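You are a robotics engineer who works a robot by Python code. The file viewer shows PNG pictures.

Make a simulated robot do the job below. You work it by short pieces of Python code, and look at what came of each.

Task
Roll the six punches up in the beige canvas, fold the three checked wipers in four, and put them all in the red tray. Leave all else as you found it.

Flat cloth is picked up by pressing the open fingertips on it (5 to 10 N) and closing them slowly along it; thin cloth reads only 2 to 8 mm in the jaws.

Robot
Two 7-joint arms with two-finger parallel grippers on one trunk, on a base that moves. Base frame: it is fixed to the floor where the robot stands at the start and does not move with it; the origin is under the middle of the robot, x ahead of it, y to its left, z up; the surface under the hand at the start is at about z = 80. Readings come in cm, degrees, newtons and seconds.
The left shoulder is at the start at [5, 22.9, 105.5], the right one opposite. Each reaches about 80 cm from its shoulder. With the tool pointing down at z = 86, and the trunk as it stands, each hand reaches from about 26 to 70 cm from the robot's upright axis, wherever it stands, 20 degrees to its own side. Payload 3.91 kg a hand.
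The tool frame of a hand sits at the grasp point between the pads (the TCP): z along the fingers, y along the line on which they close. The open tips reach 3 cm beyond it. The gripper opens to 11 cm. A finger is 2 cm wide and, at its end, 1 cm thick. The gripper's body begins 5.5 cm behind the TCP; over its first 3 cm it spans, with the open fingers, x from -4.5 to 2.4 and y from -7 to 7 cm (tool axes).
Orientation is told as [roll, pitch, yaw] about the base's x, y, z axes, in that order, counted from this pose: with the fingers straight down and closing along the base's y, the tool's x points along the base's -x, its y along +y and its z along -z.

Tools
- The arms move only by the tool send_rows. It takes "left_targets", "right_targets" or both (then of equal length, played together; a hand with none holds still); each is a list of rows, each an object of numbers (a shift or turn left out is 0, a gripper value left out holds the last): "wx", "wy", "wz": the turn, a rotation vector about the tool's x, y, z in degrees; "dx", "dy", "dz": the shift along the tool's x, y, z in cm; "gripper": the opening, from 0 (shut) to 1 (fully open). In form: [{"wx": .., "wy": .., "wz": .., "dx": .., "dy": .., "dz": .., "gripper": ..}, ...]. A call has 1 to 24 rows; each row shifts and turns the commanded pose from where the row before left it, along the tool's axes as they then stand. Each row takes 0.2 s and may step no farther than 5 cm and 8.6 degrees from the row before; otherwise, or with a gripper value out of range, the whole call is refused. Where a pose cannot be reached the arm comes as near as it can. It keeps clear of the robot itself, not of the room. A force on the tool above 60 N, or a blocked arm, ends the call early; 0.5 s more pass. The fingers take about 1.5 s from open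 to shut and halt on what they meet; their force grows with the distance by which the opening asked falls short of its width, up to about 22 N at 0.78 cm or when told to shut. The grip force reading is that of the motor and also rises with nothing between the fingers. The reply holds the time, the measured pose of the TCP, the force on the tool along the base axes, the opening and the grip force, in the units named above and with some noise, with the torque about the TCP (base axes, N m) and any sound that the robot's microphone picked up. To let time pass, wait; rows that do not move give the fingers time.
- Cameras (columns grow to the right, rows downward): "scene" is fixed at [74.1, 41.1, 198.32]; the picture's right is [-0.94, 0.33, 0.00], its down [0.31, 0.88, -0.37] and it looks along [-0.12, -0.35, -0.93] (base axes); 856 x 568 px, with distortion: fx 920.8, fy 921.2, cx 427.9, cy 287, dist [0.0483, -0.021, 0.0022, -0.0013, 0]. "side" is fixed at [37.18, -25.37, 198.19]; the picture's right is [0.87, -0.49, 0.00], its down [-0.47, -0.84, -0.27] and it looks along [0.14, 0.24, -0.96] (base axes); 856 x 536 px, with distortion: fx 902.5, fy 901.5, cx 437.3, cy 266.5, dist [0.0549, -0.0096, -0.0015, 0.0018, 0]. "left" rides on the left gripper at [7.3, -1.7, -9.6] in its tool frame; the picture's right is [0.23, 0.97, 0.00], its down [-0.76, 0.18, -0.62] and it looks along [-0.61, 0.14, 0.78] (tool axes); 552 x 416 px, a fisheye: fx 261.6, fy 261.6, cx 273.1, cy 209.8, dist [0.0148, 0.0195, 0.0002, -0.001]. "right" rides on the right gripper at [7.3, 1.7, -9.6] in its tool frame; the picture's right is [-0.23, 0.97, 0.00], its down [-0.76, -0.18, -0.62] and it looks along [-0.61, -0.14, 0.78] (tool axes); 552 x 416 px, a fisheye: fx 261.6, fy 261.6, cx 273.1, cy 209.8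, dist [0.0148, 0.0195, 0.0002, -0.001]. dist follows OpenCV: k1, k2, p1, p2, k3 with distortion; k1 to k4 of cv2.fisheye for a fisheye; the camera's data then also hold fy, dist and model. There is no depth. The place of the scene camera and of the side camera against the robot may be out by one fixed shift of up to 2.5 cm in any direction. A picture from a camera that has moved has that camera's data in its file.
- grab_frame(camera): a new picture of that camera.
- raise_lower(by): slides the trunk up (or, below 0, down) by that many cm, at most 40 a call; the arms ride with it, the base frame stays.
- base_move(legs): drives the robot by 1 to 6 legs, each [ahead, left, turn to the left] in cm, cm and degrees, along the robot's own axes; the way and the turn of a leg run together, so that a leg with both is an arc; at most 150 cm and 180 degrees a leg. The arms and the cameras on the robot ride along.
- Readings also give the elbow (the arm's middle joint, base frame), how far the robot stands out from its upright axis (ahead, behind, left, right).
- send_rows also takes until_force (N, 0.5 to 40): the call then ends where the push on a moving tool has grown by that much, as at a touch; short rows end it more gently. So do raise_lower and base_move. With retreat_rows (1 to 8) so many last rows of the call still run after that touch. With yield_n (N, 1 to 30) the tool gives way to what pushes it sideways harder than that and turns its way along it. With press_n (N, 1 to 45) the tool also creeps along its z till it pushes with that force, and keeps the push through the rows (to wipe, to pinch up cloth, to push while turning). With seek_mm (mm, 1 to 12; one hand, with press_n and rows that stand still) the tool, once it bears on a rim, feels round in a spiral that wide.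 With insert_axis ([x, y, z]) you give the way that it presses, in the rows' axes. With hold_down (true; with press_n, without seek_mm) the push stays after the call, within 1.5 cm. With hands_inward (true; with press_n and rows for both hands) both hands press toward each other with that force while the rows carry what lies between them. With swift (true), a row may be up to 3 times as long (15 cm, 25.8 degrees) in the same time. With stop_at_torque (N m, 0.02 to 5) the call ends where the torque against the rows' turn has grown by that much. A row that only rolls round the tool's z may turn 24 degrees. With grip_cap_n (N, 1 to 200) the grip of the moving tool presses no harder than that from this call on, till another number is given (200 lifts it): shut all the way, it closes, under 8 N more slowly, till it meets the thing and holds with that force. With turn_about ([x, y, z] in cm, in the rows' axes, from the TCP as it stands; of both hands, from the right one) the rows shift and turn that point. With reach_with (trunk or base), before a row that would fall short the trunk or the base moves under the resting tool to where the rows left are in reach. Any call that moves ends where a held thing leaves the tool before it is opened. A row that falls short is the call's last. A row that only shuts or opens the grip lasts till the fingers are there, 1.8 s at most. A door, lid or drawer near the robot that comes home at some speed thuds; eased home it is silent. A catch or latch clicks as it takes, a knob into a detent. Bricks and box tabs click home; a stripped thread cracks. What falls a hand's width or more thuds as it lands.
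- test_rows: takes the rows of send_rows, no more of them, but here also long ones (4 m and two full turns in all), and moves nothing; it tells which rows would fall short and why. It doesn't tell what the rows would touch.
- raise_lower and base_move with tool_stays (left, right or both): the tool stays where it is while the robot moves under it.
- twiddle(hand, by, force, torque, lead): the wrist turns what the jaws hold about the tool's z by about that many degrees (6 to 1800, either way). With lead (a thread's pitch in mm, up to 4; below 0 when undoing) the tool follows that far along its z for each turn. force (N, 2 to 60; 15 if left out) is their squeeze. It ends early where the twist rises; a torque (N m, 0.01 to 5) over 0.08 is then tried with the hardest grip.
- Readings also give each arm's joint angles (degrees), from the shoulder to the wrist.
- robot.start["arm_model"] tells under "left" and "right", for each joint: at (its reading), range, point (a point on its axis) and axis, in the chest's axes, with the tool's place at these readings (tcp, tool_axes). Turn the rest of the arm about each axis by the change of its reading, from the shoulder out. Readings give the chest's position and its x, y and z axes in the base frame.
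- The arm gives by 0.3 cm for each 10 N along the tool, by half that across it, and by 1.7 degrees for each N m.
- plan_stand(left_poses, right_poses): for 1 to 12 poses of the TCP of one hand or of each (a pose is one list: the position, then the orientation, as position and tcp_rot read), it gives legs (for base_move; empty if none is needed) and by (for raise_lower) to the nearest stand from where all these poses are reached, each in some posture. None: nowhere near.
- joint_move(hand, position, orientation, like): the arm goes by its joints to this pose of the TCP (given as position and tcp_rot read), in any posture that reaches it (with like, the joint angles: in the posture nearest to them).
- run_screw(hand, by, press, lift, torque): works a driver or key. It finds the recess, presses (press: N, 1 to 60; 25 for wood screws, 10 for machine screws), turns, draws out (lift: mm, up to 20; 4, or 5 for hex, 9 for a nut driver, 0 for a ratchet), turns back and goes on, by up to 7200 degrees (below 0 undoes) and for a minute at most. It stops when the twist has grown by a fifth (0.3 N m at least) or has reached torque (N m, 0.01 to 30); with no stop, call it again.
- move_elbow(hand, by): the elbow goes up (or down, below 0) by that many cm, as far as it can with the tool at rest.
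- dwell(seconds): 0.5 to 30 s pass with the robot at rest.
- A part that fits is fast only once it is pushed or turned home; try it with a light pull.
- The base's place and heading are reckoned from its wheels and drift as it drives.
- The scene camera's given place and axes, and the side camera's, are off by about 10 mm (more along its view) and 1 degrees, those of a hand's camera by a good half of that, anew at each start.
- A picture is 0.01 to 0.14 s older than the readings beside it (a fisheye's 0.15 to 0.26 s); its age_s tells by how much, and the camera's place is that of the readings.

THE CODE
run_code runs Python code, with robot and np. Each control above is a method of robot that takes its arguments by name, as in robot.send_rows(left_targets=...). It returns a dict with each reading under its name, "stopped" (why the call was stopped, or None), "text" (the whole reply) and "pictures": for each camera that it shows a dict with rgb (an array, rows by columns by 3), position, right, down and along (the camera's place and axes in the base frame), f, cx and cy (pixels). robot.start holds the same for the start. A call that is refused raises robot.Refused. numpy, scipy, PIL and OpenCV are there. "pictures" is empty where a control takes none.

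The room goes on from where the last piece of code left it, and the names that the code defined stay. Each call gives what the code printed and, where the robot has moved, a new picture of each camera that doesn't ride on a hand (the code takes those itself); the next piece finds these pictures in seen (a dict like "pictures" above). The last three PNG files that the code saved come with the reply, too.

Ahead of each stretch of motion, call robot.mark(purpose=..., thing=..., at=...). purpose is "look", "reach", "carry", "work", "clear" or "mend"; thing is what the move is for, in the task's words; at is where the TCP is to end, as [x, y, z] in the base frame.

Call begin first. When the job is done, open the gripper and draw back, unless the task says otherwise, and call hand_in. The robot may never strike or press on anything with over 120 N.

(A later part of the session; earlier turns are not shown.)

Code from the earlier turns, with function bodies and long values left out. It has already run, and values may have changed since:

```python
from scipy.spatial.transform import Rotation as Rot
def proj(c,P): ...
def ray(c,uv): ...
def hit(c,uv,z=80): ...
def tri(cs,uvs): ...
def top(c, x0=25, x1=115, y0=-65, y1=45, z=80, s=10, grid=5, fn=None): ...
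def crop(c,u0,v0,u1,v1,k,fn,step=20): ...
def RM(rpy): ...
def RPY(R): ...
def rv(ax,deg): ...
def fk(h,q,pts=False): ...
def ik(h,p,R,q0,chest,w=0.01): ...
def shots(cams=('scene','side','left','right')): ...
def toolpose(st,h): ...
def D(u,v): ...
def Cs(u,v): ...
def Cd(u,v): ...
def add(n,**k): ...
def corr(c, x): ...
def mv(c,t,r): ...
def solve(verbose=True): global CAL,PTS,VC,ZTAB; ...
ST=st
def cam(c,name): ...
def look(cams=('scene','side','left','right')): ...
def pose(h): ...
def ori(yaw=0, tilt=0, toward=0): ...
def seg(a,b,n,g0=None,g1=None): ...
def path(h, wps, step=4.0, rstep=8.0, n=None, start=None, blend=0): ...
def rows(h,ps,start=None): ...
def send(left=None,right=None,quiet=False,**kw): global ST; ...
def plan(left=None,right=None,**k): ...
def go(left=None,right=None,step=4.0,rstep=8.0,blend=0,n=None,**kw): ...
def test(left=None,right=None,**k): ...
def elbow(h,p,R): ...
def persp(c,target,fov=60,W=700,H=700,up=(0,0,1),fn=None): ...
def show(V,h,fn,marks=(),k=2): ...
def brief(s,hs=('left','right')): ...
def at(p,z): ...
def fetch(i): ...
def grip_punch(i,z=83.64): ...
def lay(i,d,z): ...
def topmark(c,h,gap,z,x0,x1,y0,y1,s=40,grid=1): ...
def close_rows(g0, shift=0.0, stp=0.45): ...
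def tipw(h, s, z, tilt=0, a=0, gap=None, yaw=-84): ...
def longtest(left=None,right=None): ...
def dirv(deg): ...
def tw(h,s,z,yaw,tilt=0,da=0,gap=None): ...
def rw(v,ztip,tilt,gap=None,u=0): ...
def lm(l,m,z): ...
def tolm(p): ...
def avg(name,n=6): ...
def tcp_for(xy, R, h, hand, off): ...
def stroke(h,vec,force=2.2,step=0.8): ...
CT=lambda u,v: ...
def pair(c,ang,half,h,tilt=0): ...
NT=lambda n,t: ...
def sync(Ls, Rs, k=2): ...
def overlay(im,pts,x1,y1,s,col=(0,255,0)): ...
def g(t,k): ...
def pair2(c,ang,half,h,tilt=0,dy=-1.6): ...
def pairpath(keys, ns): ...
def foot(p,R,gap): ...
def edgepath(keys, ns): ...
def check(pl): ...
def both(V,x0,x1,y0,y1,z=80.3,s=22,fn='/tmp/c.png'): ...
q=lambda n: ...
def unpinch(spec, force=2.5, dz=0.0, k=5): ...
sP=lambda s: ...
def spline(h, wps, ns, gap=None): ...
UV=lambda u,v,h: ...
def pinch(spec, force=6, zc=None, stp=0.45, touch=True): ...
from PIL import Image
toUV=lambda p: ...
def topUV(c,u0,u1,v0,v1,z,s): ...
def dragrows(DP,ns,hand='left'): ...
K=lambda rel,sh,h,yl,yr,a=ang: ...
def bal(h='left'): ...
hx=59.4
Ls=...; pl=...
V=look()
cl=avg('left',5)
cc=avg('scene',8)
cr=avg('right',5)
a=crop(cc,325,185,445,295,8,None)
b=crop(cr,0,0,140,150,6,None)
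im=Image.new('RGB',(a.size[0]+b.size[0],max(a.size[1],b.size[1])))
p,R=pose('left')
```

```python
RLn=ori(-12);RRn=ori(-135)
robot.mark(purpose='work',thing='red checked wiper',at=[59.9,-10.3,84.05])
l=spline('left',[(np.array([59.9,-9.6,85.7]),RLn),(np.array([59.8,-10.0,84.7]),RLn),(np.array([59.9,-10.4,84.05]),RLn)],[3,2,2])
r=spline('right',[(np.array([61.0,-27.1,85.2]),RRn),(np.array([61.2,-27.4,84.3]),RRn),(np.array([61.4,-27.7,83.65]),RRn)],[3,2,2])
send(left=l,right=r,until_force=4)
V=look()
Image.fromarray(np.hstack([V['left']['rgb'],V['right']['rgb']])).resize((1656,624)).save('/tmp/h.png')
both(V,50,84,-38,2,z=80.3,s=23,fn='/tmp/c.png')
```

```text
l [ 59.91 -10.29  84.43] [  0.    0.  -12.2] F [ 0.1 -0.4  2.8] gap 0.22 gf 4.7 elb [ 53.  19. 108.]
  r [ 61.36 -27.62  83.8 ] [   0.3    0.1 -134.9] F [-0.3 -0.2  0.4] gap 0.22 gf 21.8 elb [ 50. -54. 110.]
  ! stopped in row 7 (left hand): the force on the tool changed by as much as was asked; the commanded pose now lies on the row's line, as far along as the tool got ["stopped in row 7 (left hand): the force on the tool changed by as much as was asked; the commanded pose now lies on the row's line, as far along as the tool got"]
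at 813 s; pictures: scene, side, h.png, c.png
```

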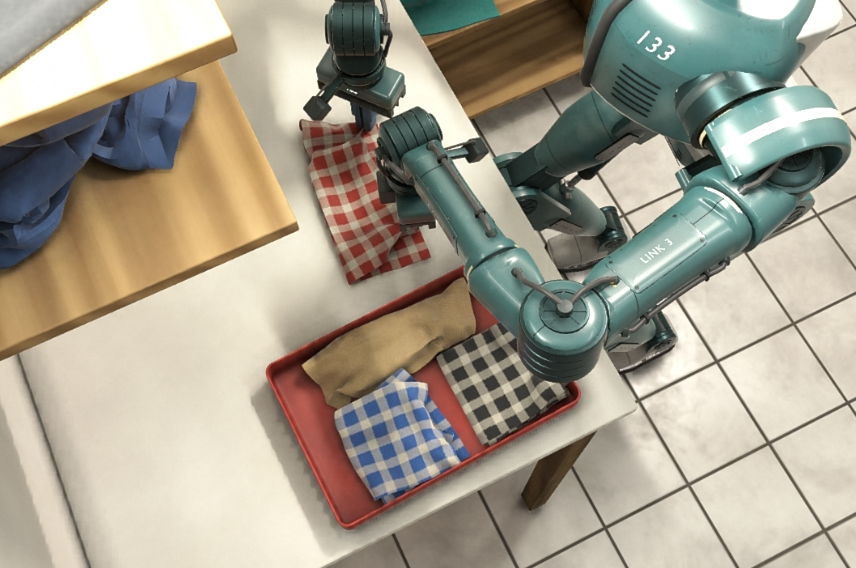

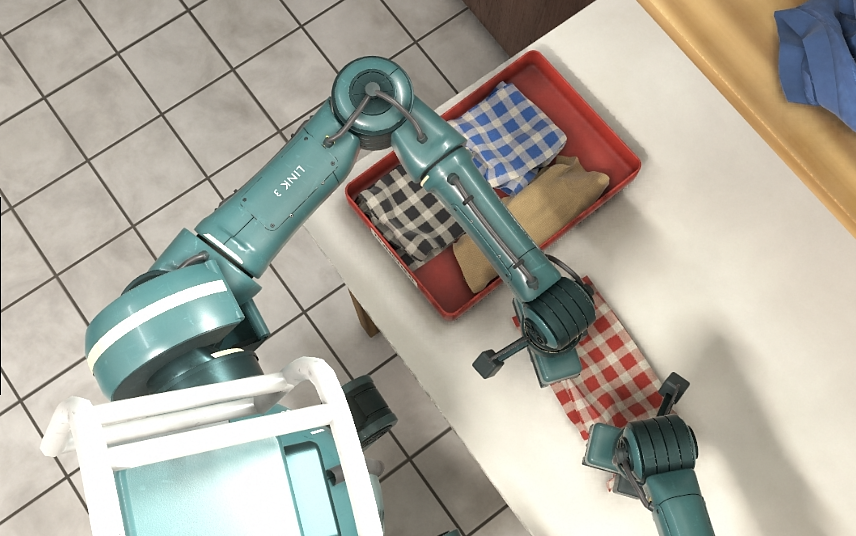

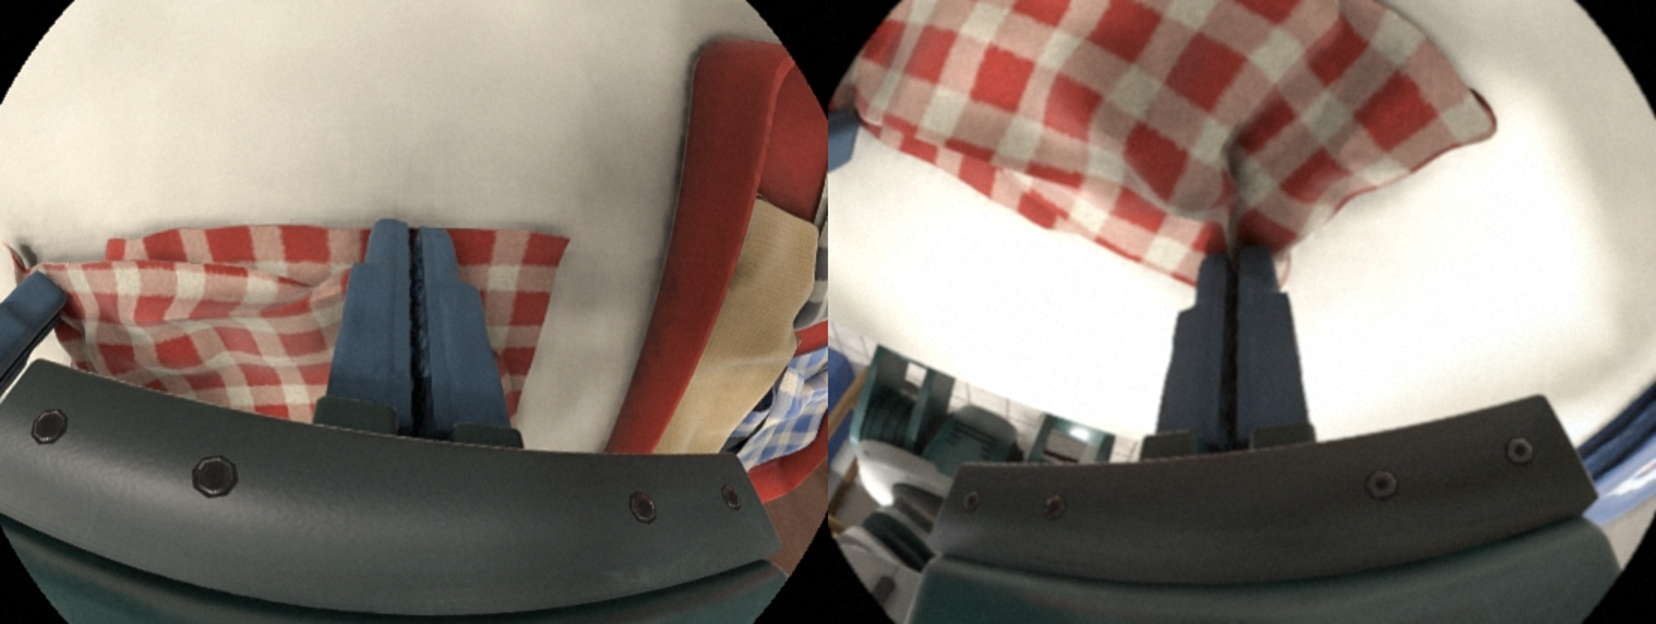

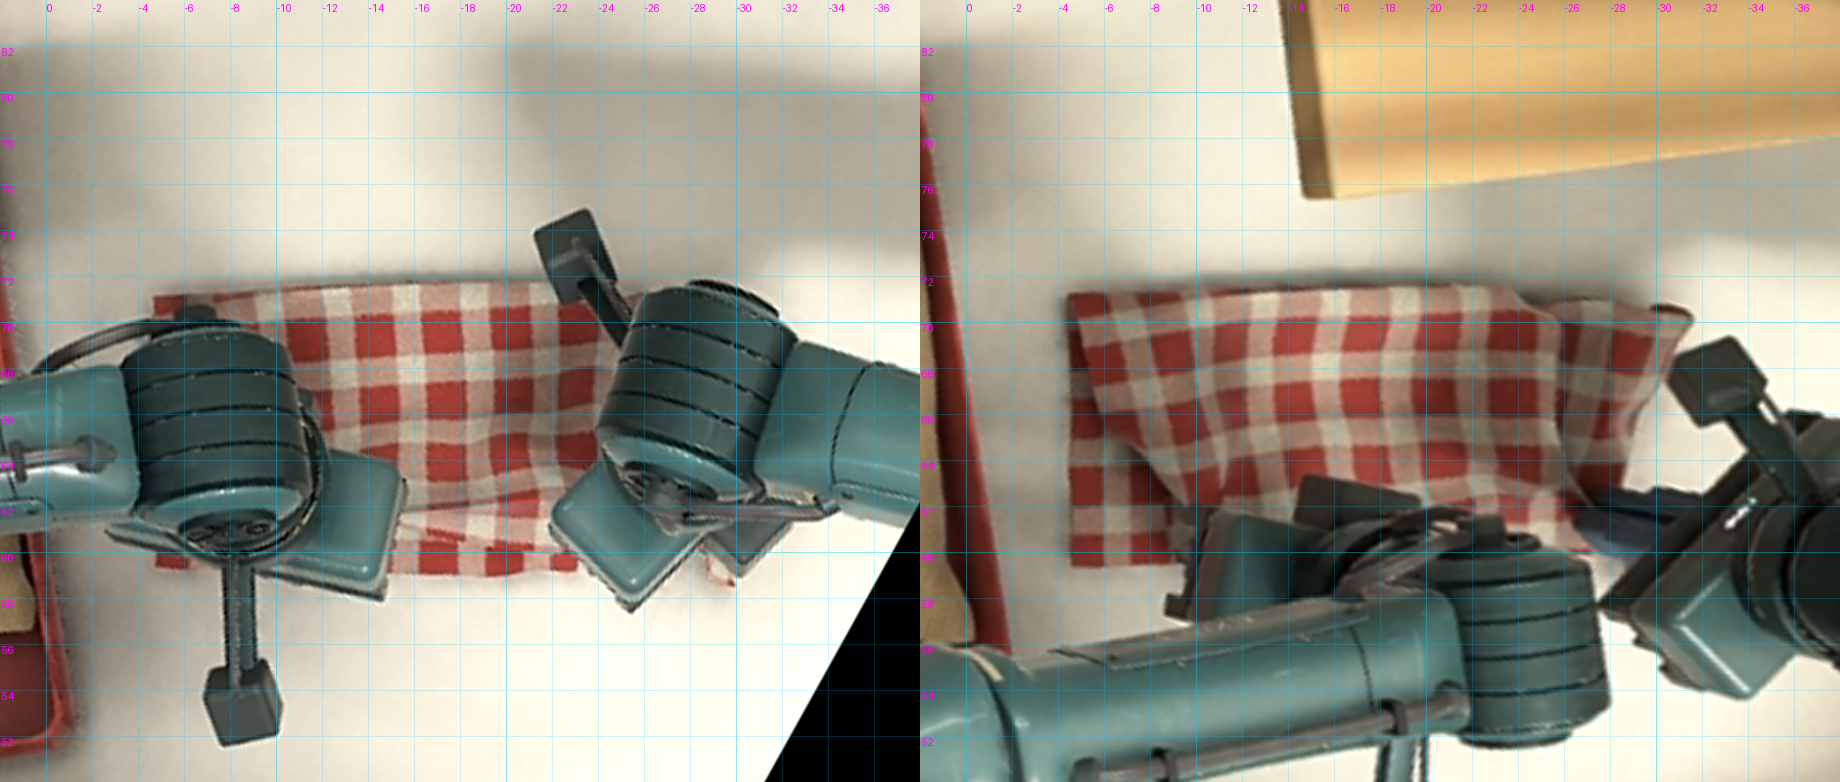

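```python
robot.mark(purpose='clear',thing='red checked wiper',at=[61.4,-28.8,83.3])
unpinch({'right':(3.4,np.array([0,-1.15,0]))},force=2.5,dz=0.35)
p,R=pose('left');d=R.T@np.array([0,1.4,0])
send(left=[{'dz':-0.35},{'gripper':1.3/11,'dx':float(d[0]/3),'dy':float(d[1]/3)},{'gripper':2.3/11,'dx':float(d[0]/3),'dy':float(d[1]/3)},{'gripper':3.3/11,'dx':float(d[0]/3),'dy':float(d[1]/3)},{},{}])
V=look()
Image.fromarray(np.hstack([V['left']['rgb'],V['right']['rgb']])).resize((1656,624)).save('/tmp/h.png')
both(V,50,84,-38,2,z=80.3,s=23,fn='/tmp/c.png')
```

```text
r [ 61.34 -28.81  83.03] [   0.2    0.1 -134.8] F [-0.2 -0.2  0.3] gap 3.37 gf 0.0 elb [ 49. -55. 110.]
  l [59.8  -8.79 84.61] [ -0.1   0.  -12.2] F [-0.2 -0.5  0.1] gap 3.29 gf 0.1 elb [ 52.  20. 108.]
at 817 s; pictures: scene, side, h.png, c.png
```

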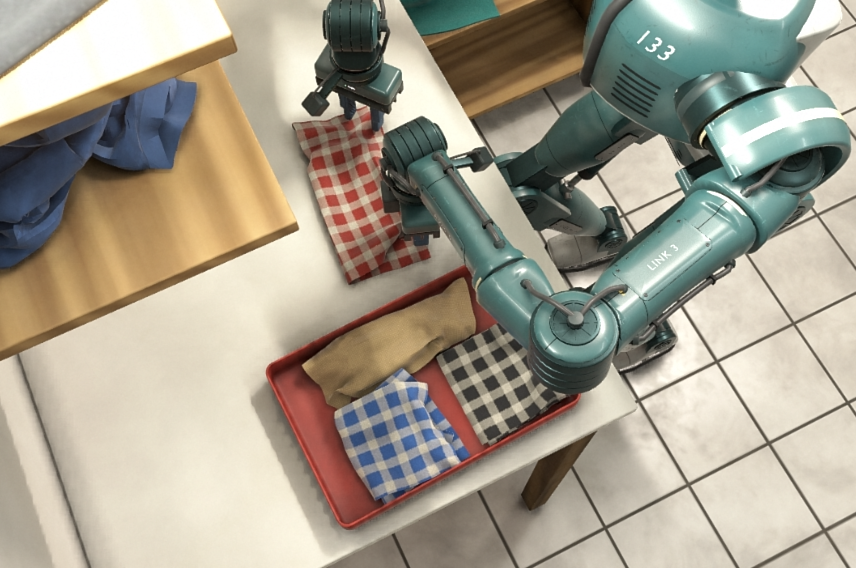

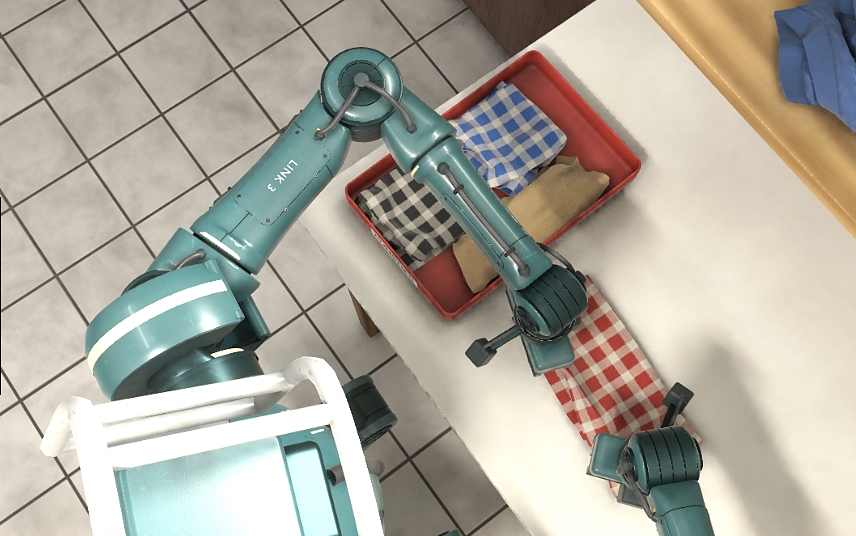

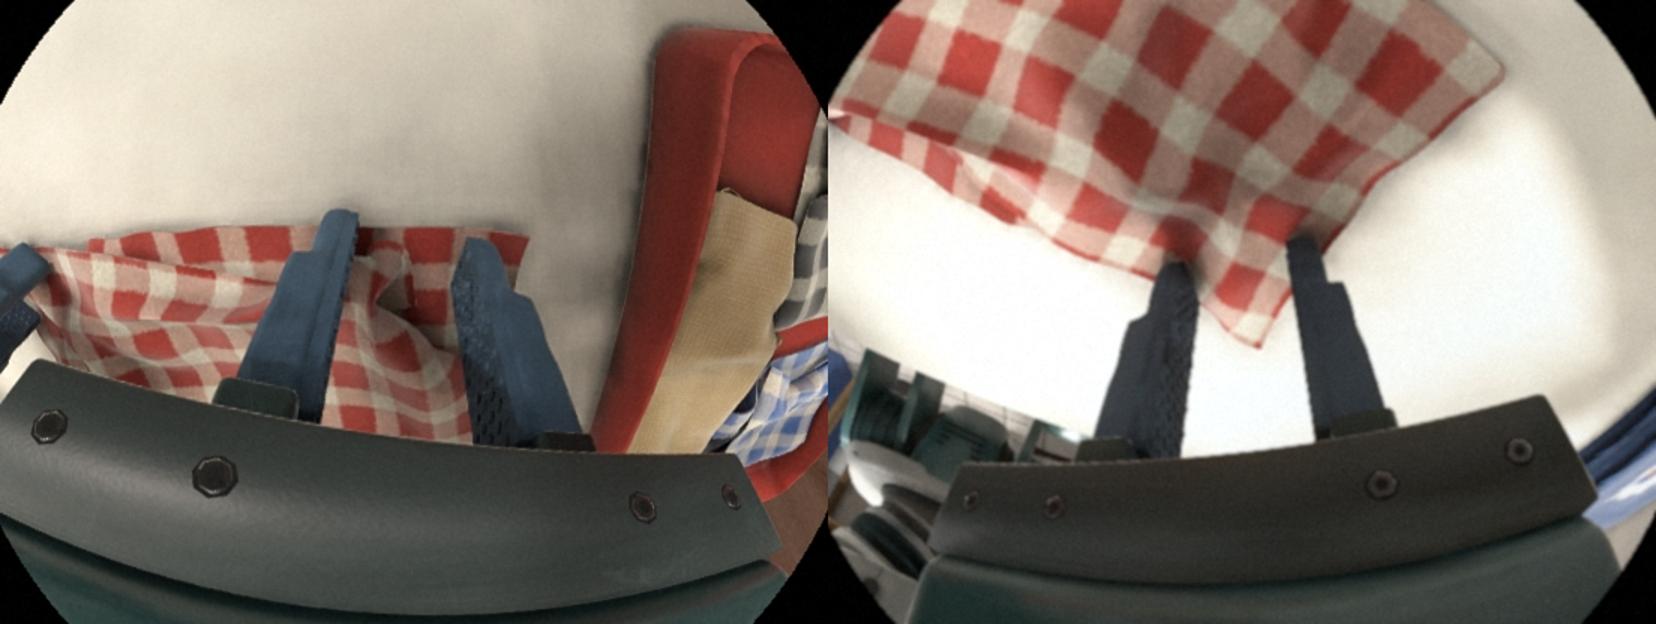

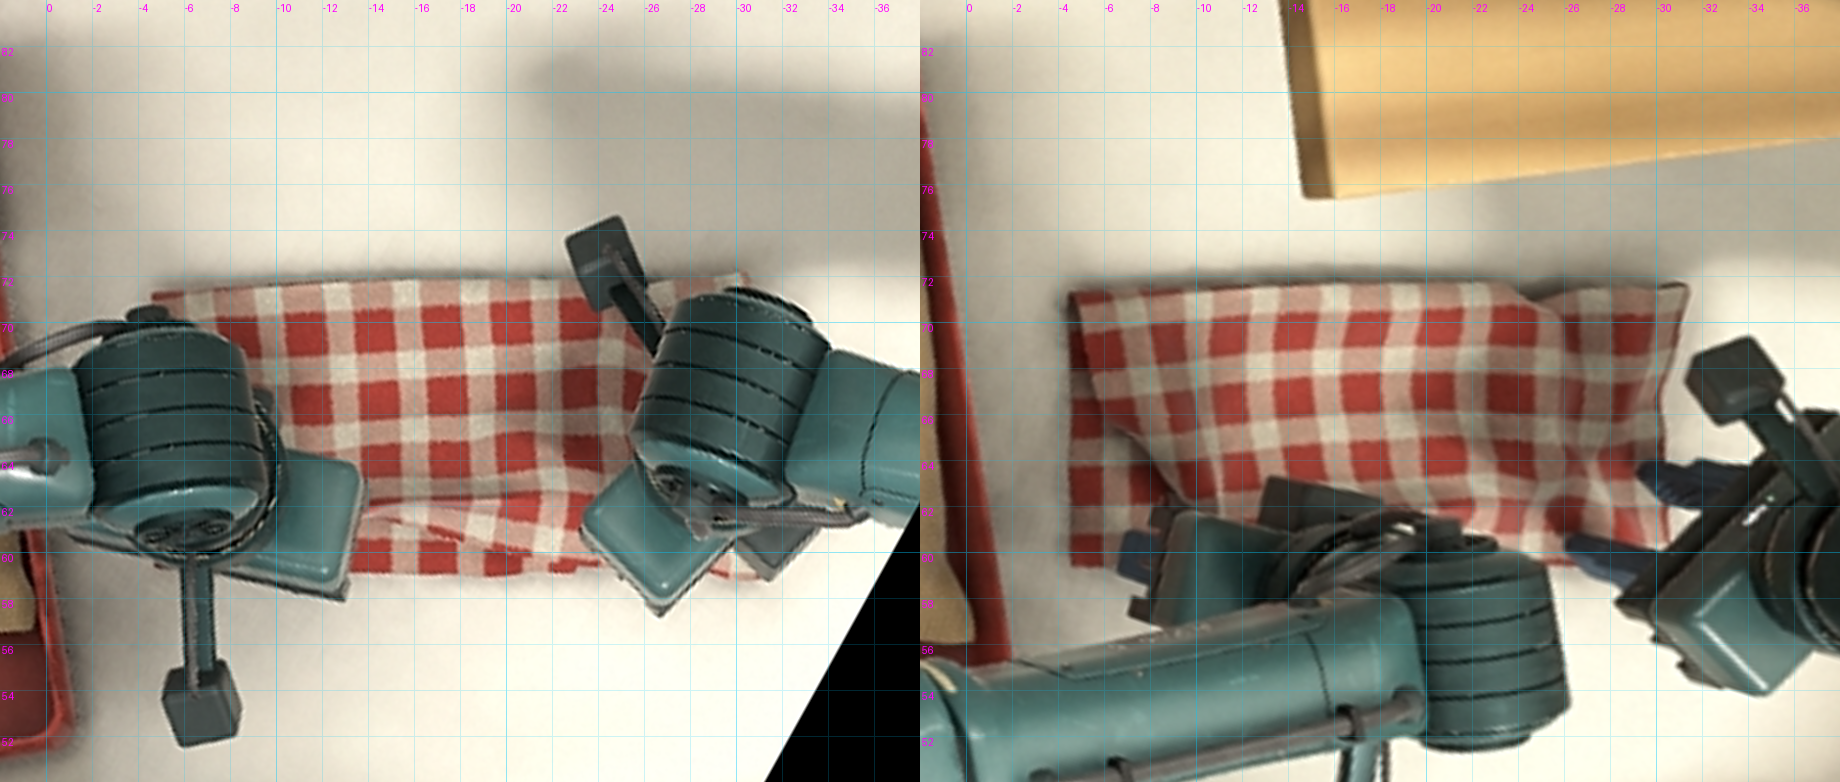

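```python
cl=avg('left',6);cc=avg('scene',8)
a=crop(cl,150,130,370,300,4.5,None);b=crop(cc,335,195,445,295,7.5,None)
im=Image.new('RGB',(a.size[0]+b.size[0],max(a.size[1],b.size[1])));im.paste(a,(0,0));im.paste(b,(a.size[0],0));im.save('/tmp/c.png')
im=top(cl,x0=56,x1=74,y0=-24,y1=0,z=80.8,s=45,grid=2,fn='/tmp/d.png')
```

```text
at 817 s; pictures: c.png, d.png
```

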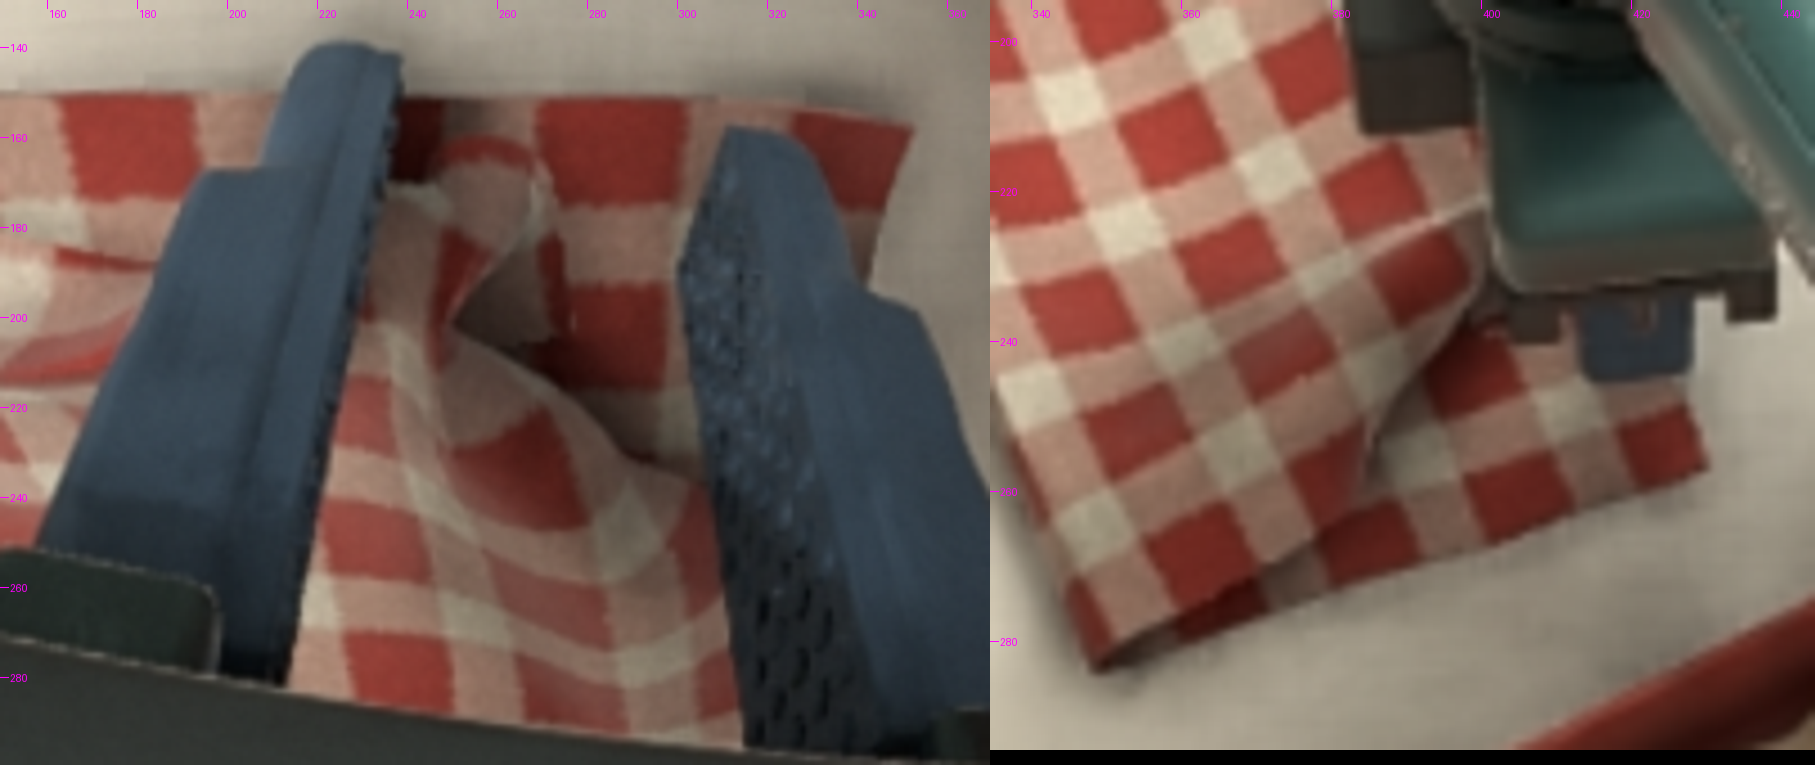

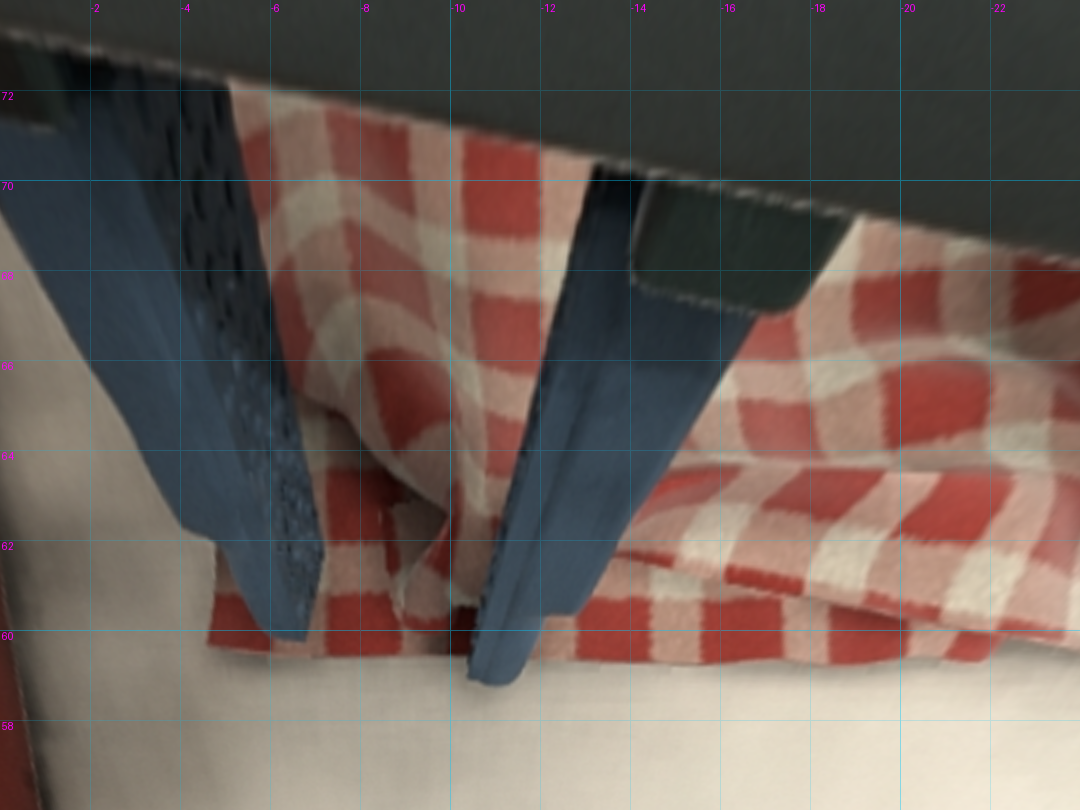

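```python
print(ST["left joints allow a turn about the tool's z of"], ST['left_joint angles'])
def tst(wps):
    r=rows('left',[(p,R,None) for p,R in wps]);t=robot.test_rows(left_targets=r)['text'];print(t[:600]);print()
for y0,y1 in ((0,99.3),(-180,-80.7)):
    w=[(np.array([63,-8,89.]),ori((-12+y0)/2)),(np.array([66,-7,85.]),ori(y0)),(np.array([64,-7,100.]),ori(y0+(y1-y0)*.3)),(np.array([63,3,109.]),ori(y0+(y1-y0)*.7)),(UV(2.0,3.9,24),ori(y1)),(UV(10.5,3.9,17.5),ori(y1,3,9.3)),(UV(18,3.9,11.7),ori(y1,9,9.3)),(UV(13,3.9,11.7),ori(y1,3,9.3)),(UV(6,3.9,4),ori(y1))]
    tst(w)
```

```text
[240.0, -100.0] [96.1, 26.0, -100.4, 106.5, 93.1, -80.9, 67.4]
every row is in reach

every row is in reach
at 817 s; pictures: scene, side
```

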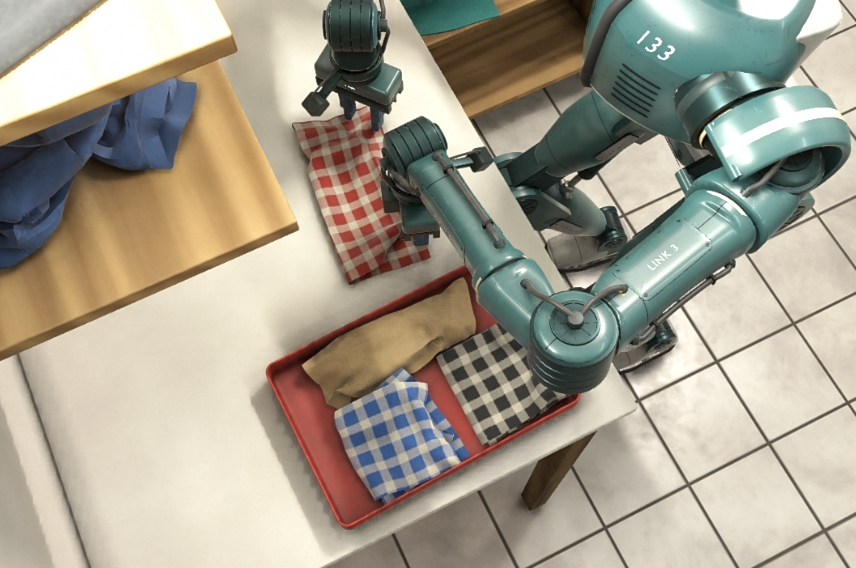

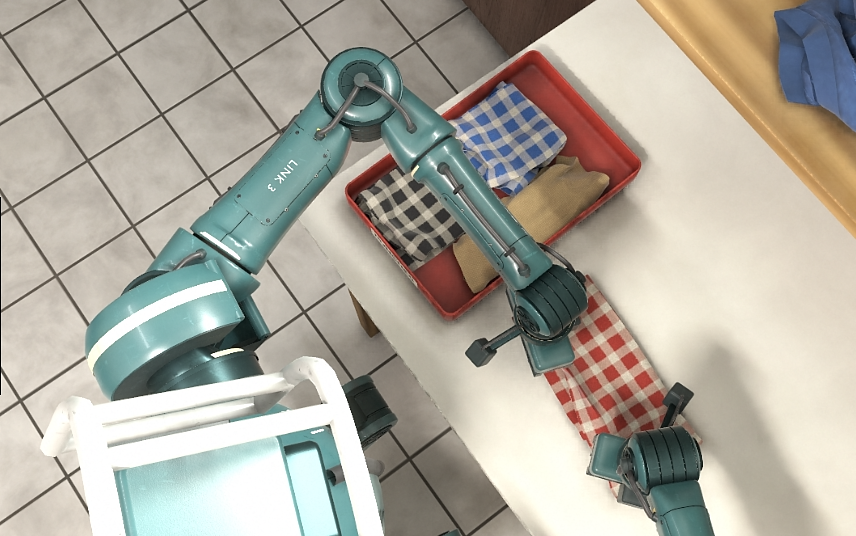

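```python
robot.mark(purpose='reach',thing='red checked wiper, left end of the folded strip',at=[65.8,-7.3,87.5])
pl_,Rl_=pose('left');pr_,Rr_=pose('right')
l=spline('left',[(pl_+[0.2,0.1,2.2],Rl_),(np.array([62.5,-8,88.3]),ori(-6)),(np.array([65.8,-7.3,87.5]),ori(0))],[3,3,4])
for x in l[3:]: x['gripper']=4.5/11
r=spline('right',[(pr_+[0,0,3.0],Rr_),(np.array([58,-36,92.]),ori(-135)),(np.array([53,-46,94.]),ori(-135))],[3,4,4])
if check({'left':l,'right':r}): send(left=l,right=r)
V=look()
both(V,52,80,-38,2,z=80.5,s=23,fn='/tmp/c.png')
cl=avg('left',5);im=top(cl,x0=56,x1=76,y0=-24,y1=2,z=80.6,s=45,grid=2,fn='/tmp/d.png')
```

```text
Traceback (most recent call last):
  File "code278", line 6, in <module>
    if check({'left':l,'right':r}): send(left=l,right=r)
       ~~~~~^^^^^^^^^^^^^^^^^^^^^^
  File "code149", line 18, in check
    if n<=24: t=robot.test_rows(**{h+'_targets':v for h,v in pl.items()})['text']
                ~~~~~~~~~~~~~~~^^^^^^^^^^^^^^^^^^^^^^^^^^^^^^^^^^^^^^^^^^
Refused: give rows for one hand, or as many for the one as for the other
at 817 s; pictures: none, as the robot has not moved
```

```python
l=l+[{}]*(len(r)-len(l))
if check({'left':l,'right':r}): send(left=l,right=r)
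V=look()
both(V,52,80,-38,2,z=80.5,s=23,fn='/tmp/c.png')
cl=avg('left',5);im=top(cl,x0=56,x1=76,y0=-24,y1=2,z=80.6,s=45,grid=2,fn='/tmp/d.png')
```

```text
every row is in reach
  l [65.81 -7.21 87.47] [0.1 0.2 0.1] F [-0.2 -0.5  0.2] gap 4.48 gf 0.1 elb [ 53.  20. 109.]
  r [ 52.96 -45.94  94.06] [   0.    -0.1 -135.2] F [-0.3 -0.3  0.5] gap 3.37 gf 0.1 elb [ 32. -67. 109.]
at 820 s; pictures: scene, side, c.png, d.png
```

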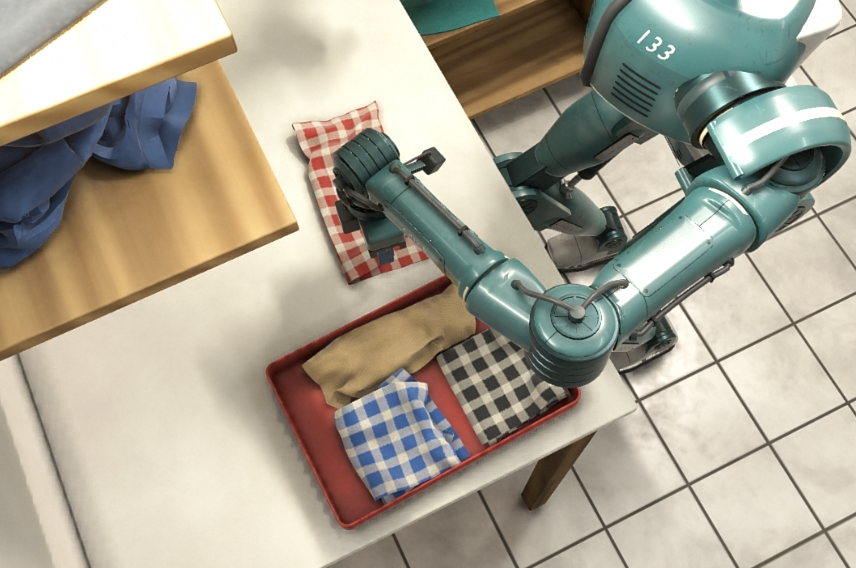

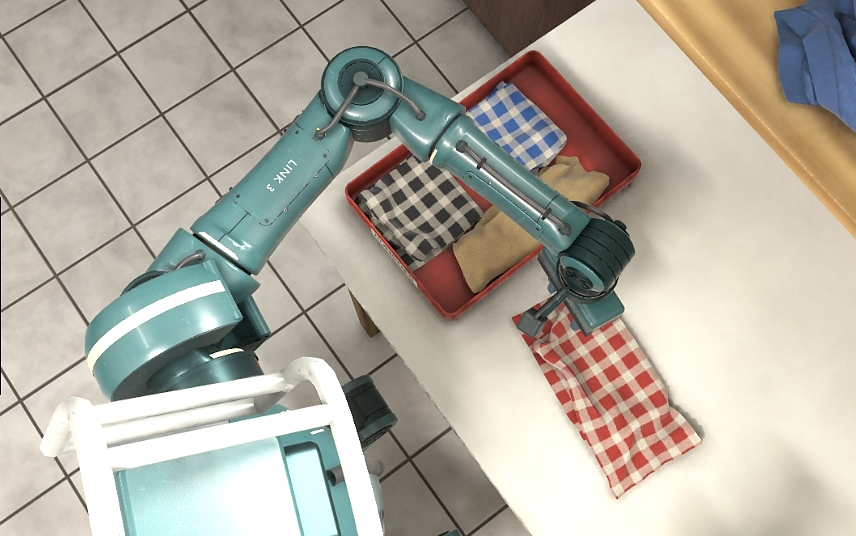

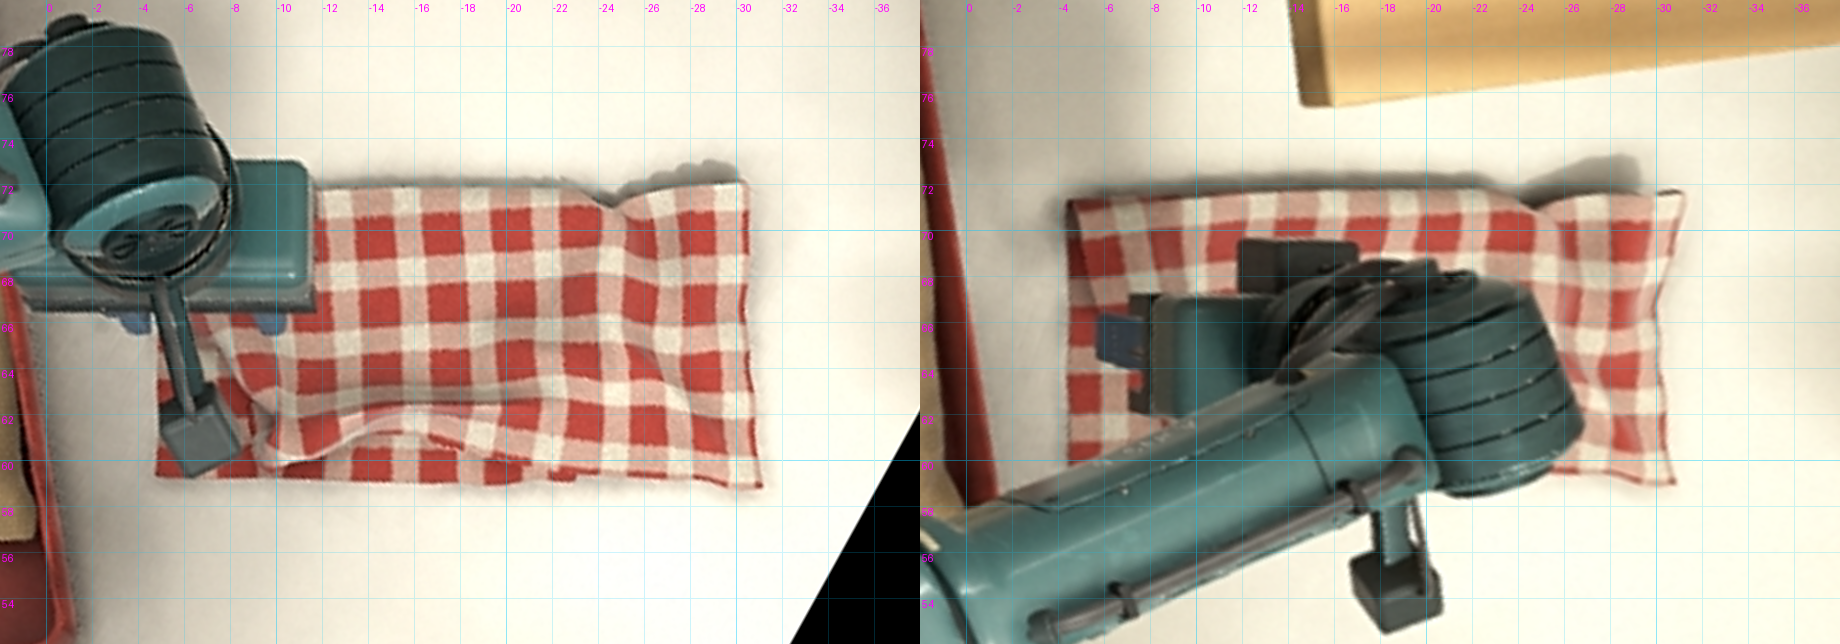

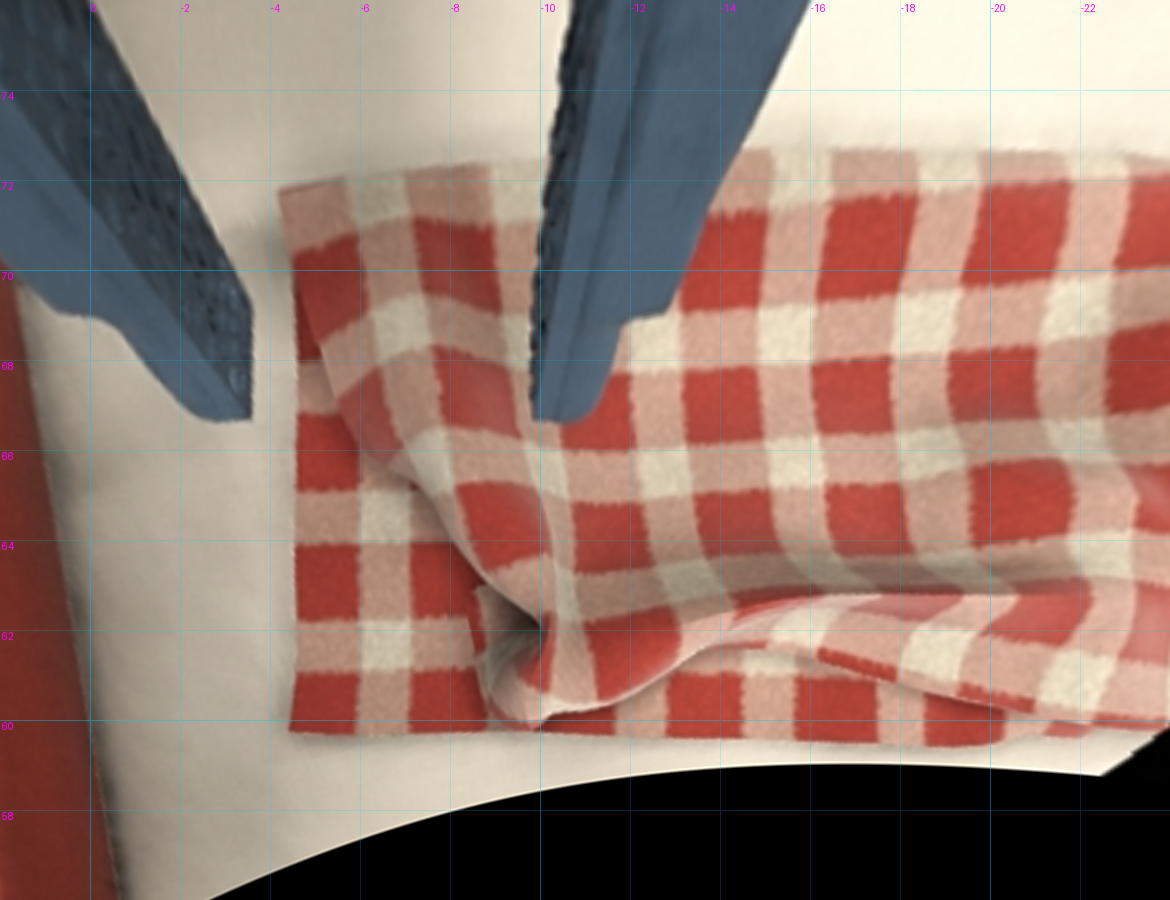

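```python
t0=np.array(ST['left_torque']);f0=np.array(ST['left_force'])
cS=np.array([65.3,-8.1]);RS=ori(0)@Rot.from_rotvec([np.radians(1.3),0,0]).as_matrix()
robot.mark(purpose='reach',thing='red checked wiper, left end of the folded strip',at=[65.3,-8.1,83.45])
go(left=[(at(cS,85.2),RS),(at(cS,83.7),RS)],step=0.8,until_force=5,quiet=True)
send(left=[{}]*3,press_n=7,quiet=True);o=bal()
cl=avg('left',4);crop(cl,130,60,420,300,3.6,'/tmp/d.png')
```

```text
F [-1.3  0.8  9.1] offset along tool y (cm) 2.1 [-1.2, -0.3, 0.2] [65.36, -8.14, 83.47]
at 823 s; pictures: scene, side, d.png
```

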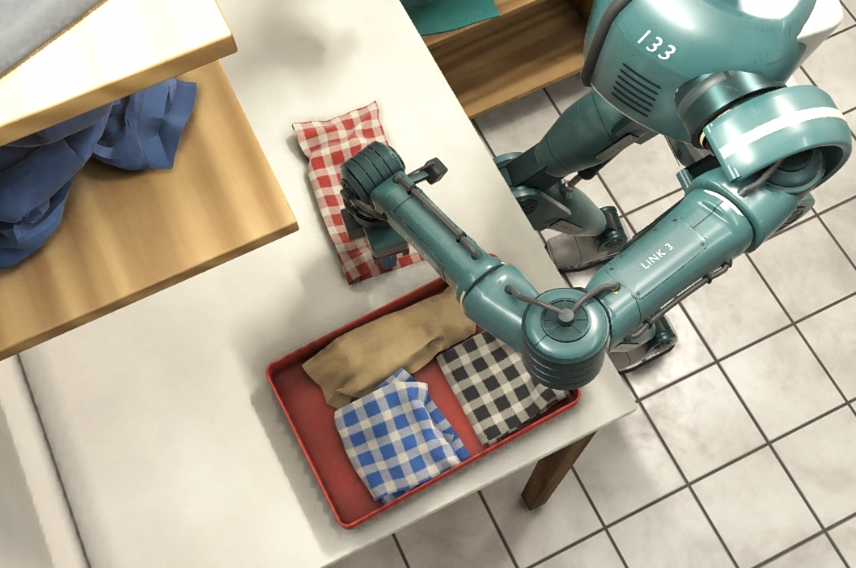

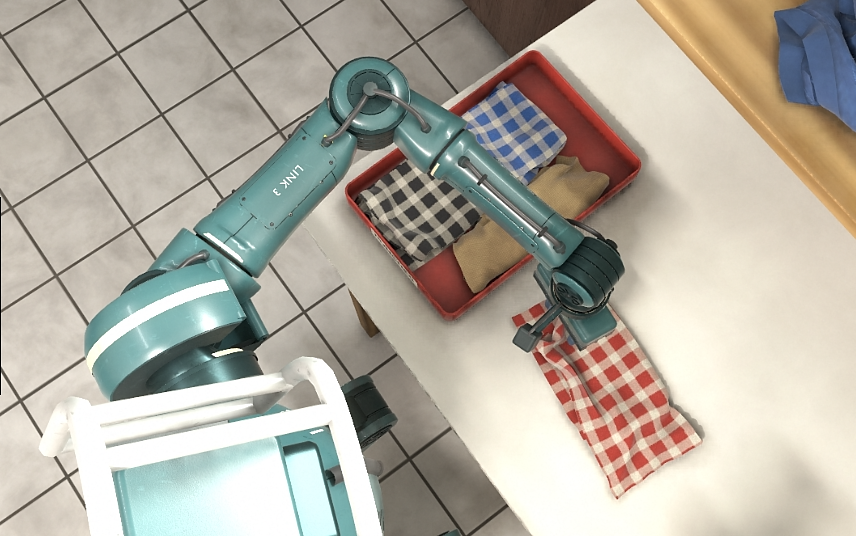

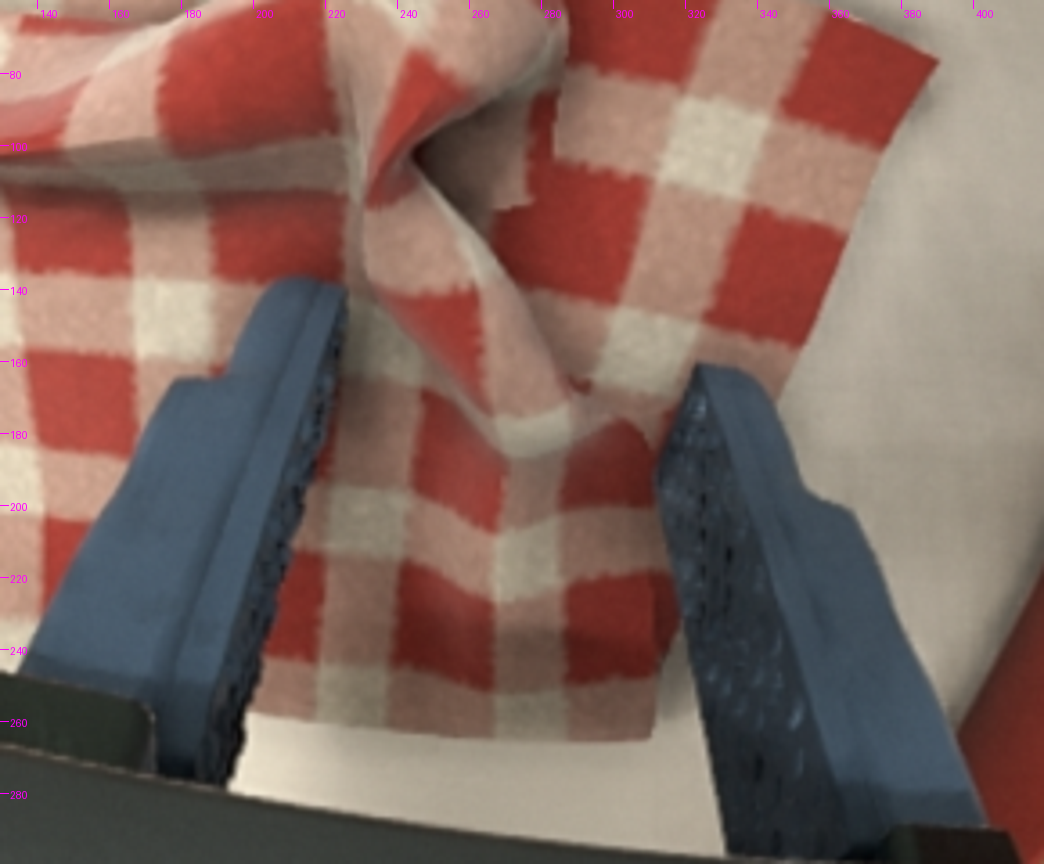

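```python
cS=np.array([64.95,-7.88]);RS=ori(0)@Rot.from_rotvec([np.radians(1.15),0,0]).as_matrix()
p,R=pose('left')
send(left=rows('left',[(p+[0,0,0.7],R,None),(at(cS,84.2),RS,None),(at(cS,83.9),RS,None)]),quiet=True)
send(left=[{}]*4,press_n=7,quiet=True);o=bal()
cl=avg('left',4);crop(cl,130,60,420,300,3.6,'/tmp/d.png')
```

```text
F [-0.9  0.5  6.6] offset along tool y (cm) 1.51 [-1.3, -0.2, -0.3] [64.87, -7.9, 83.43]
at 825 s; pictures: scene, side, d.png
```

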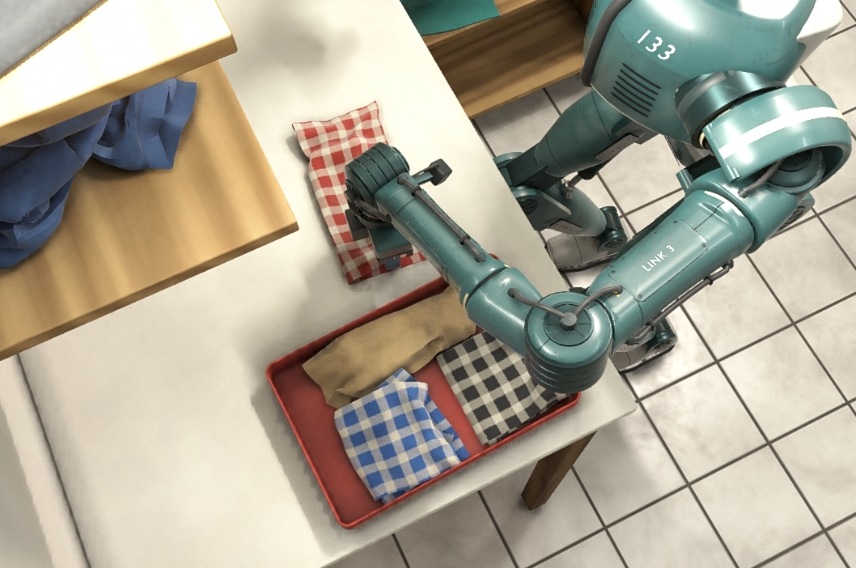

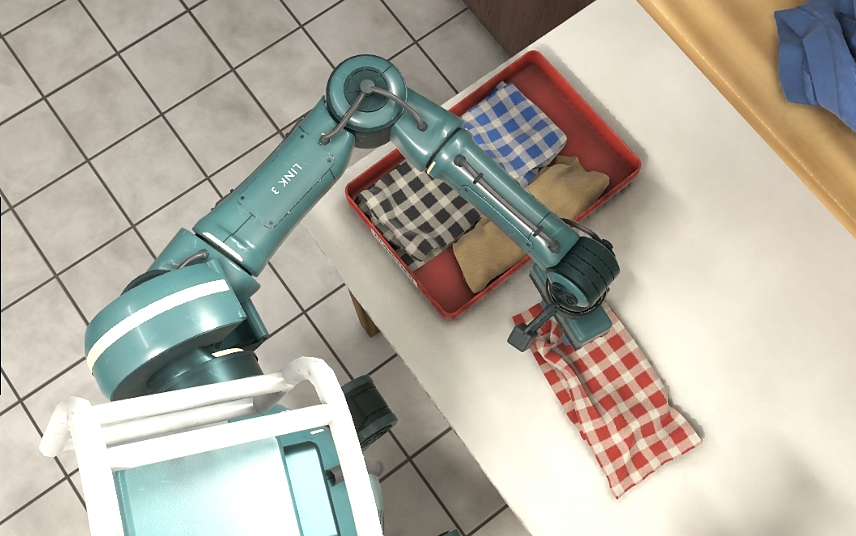

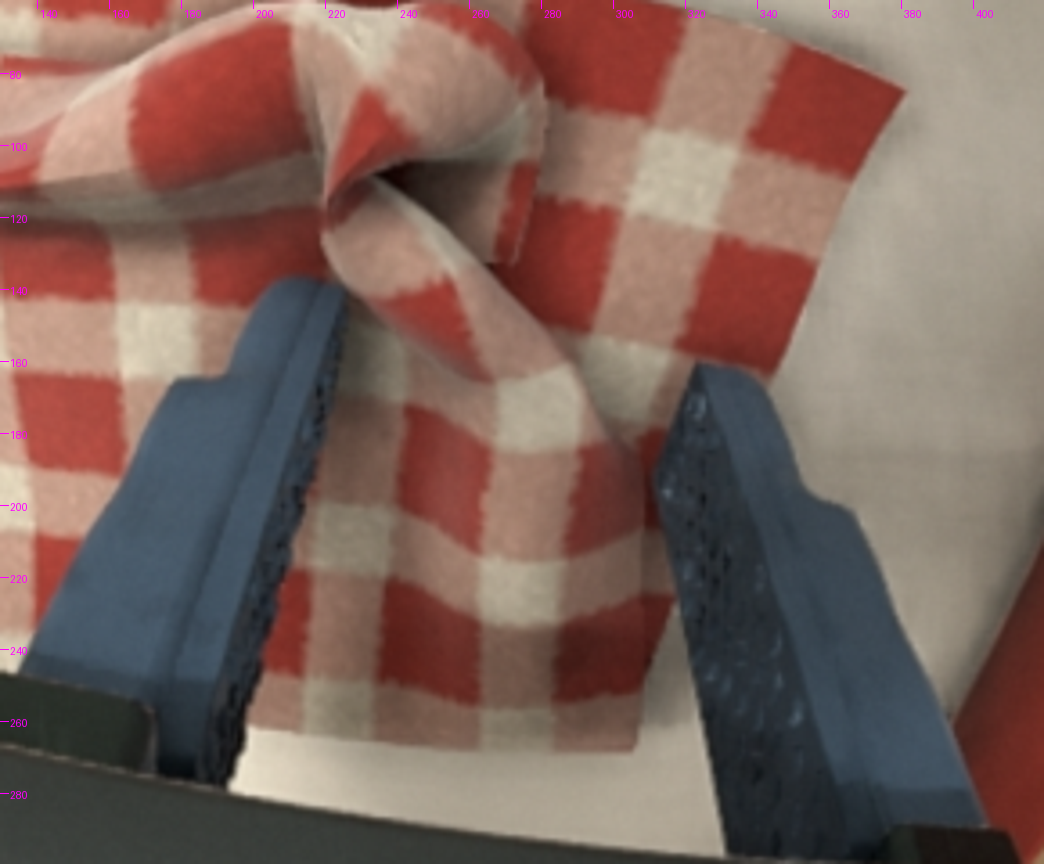

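```python
pinch({'left':(cS,RS,4.5,(0,-2.0,0))},force=8,touch=False)
cl=avg('left',4);crop(cl,130,40,420,300,3.6,'/tmp/d.png')
```

```text
l [64.95 -9.82 83.46] [-1.5 -0.2 -0.1] F [-0.2  1.2  6.9] gap 0.48 gf 14.7 elb [ 53.  18. 107.]
at 828 s; pictures: scene, side, d.png
```

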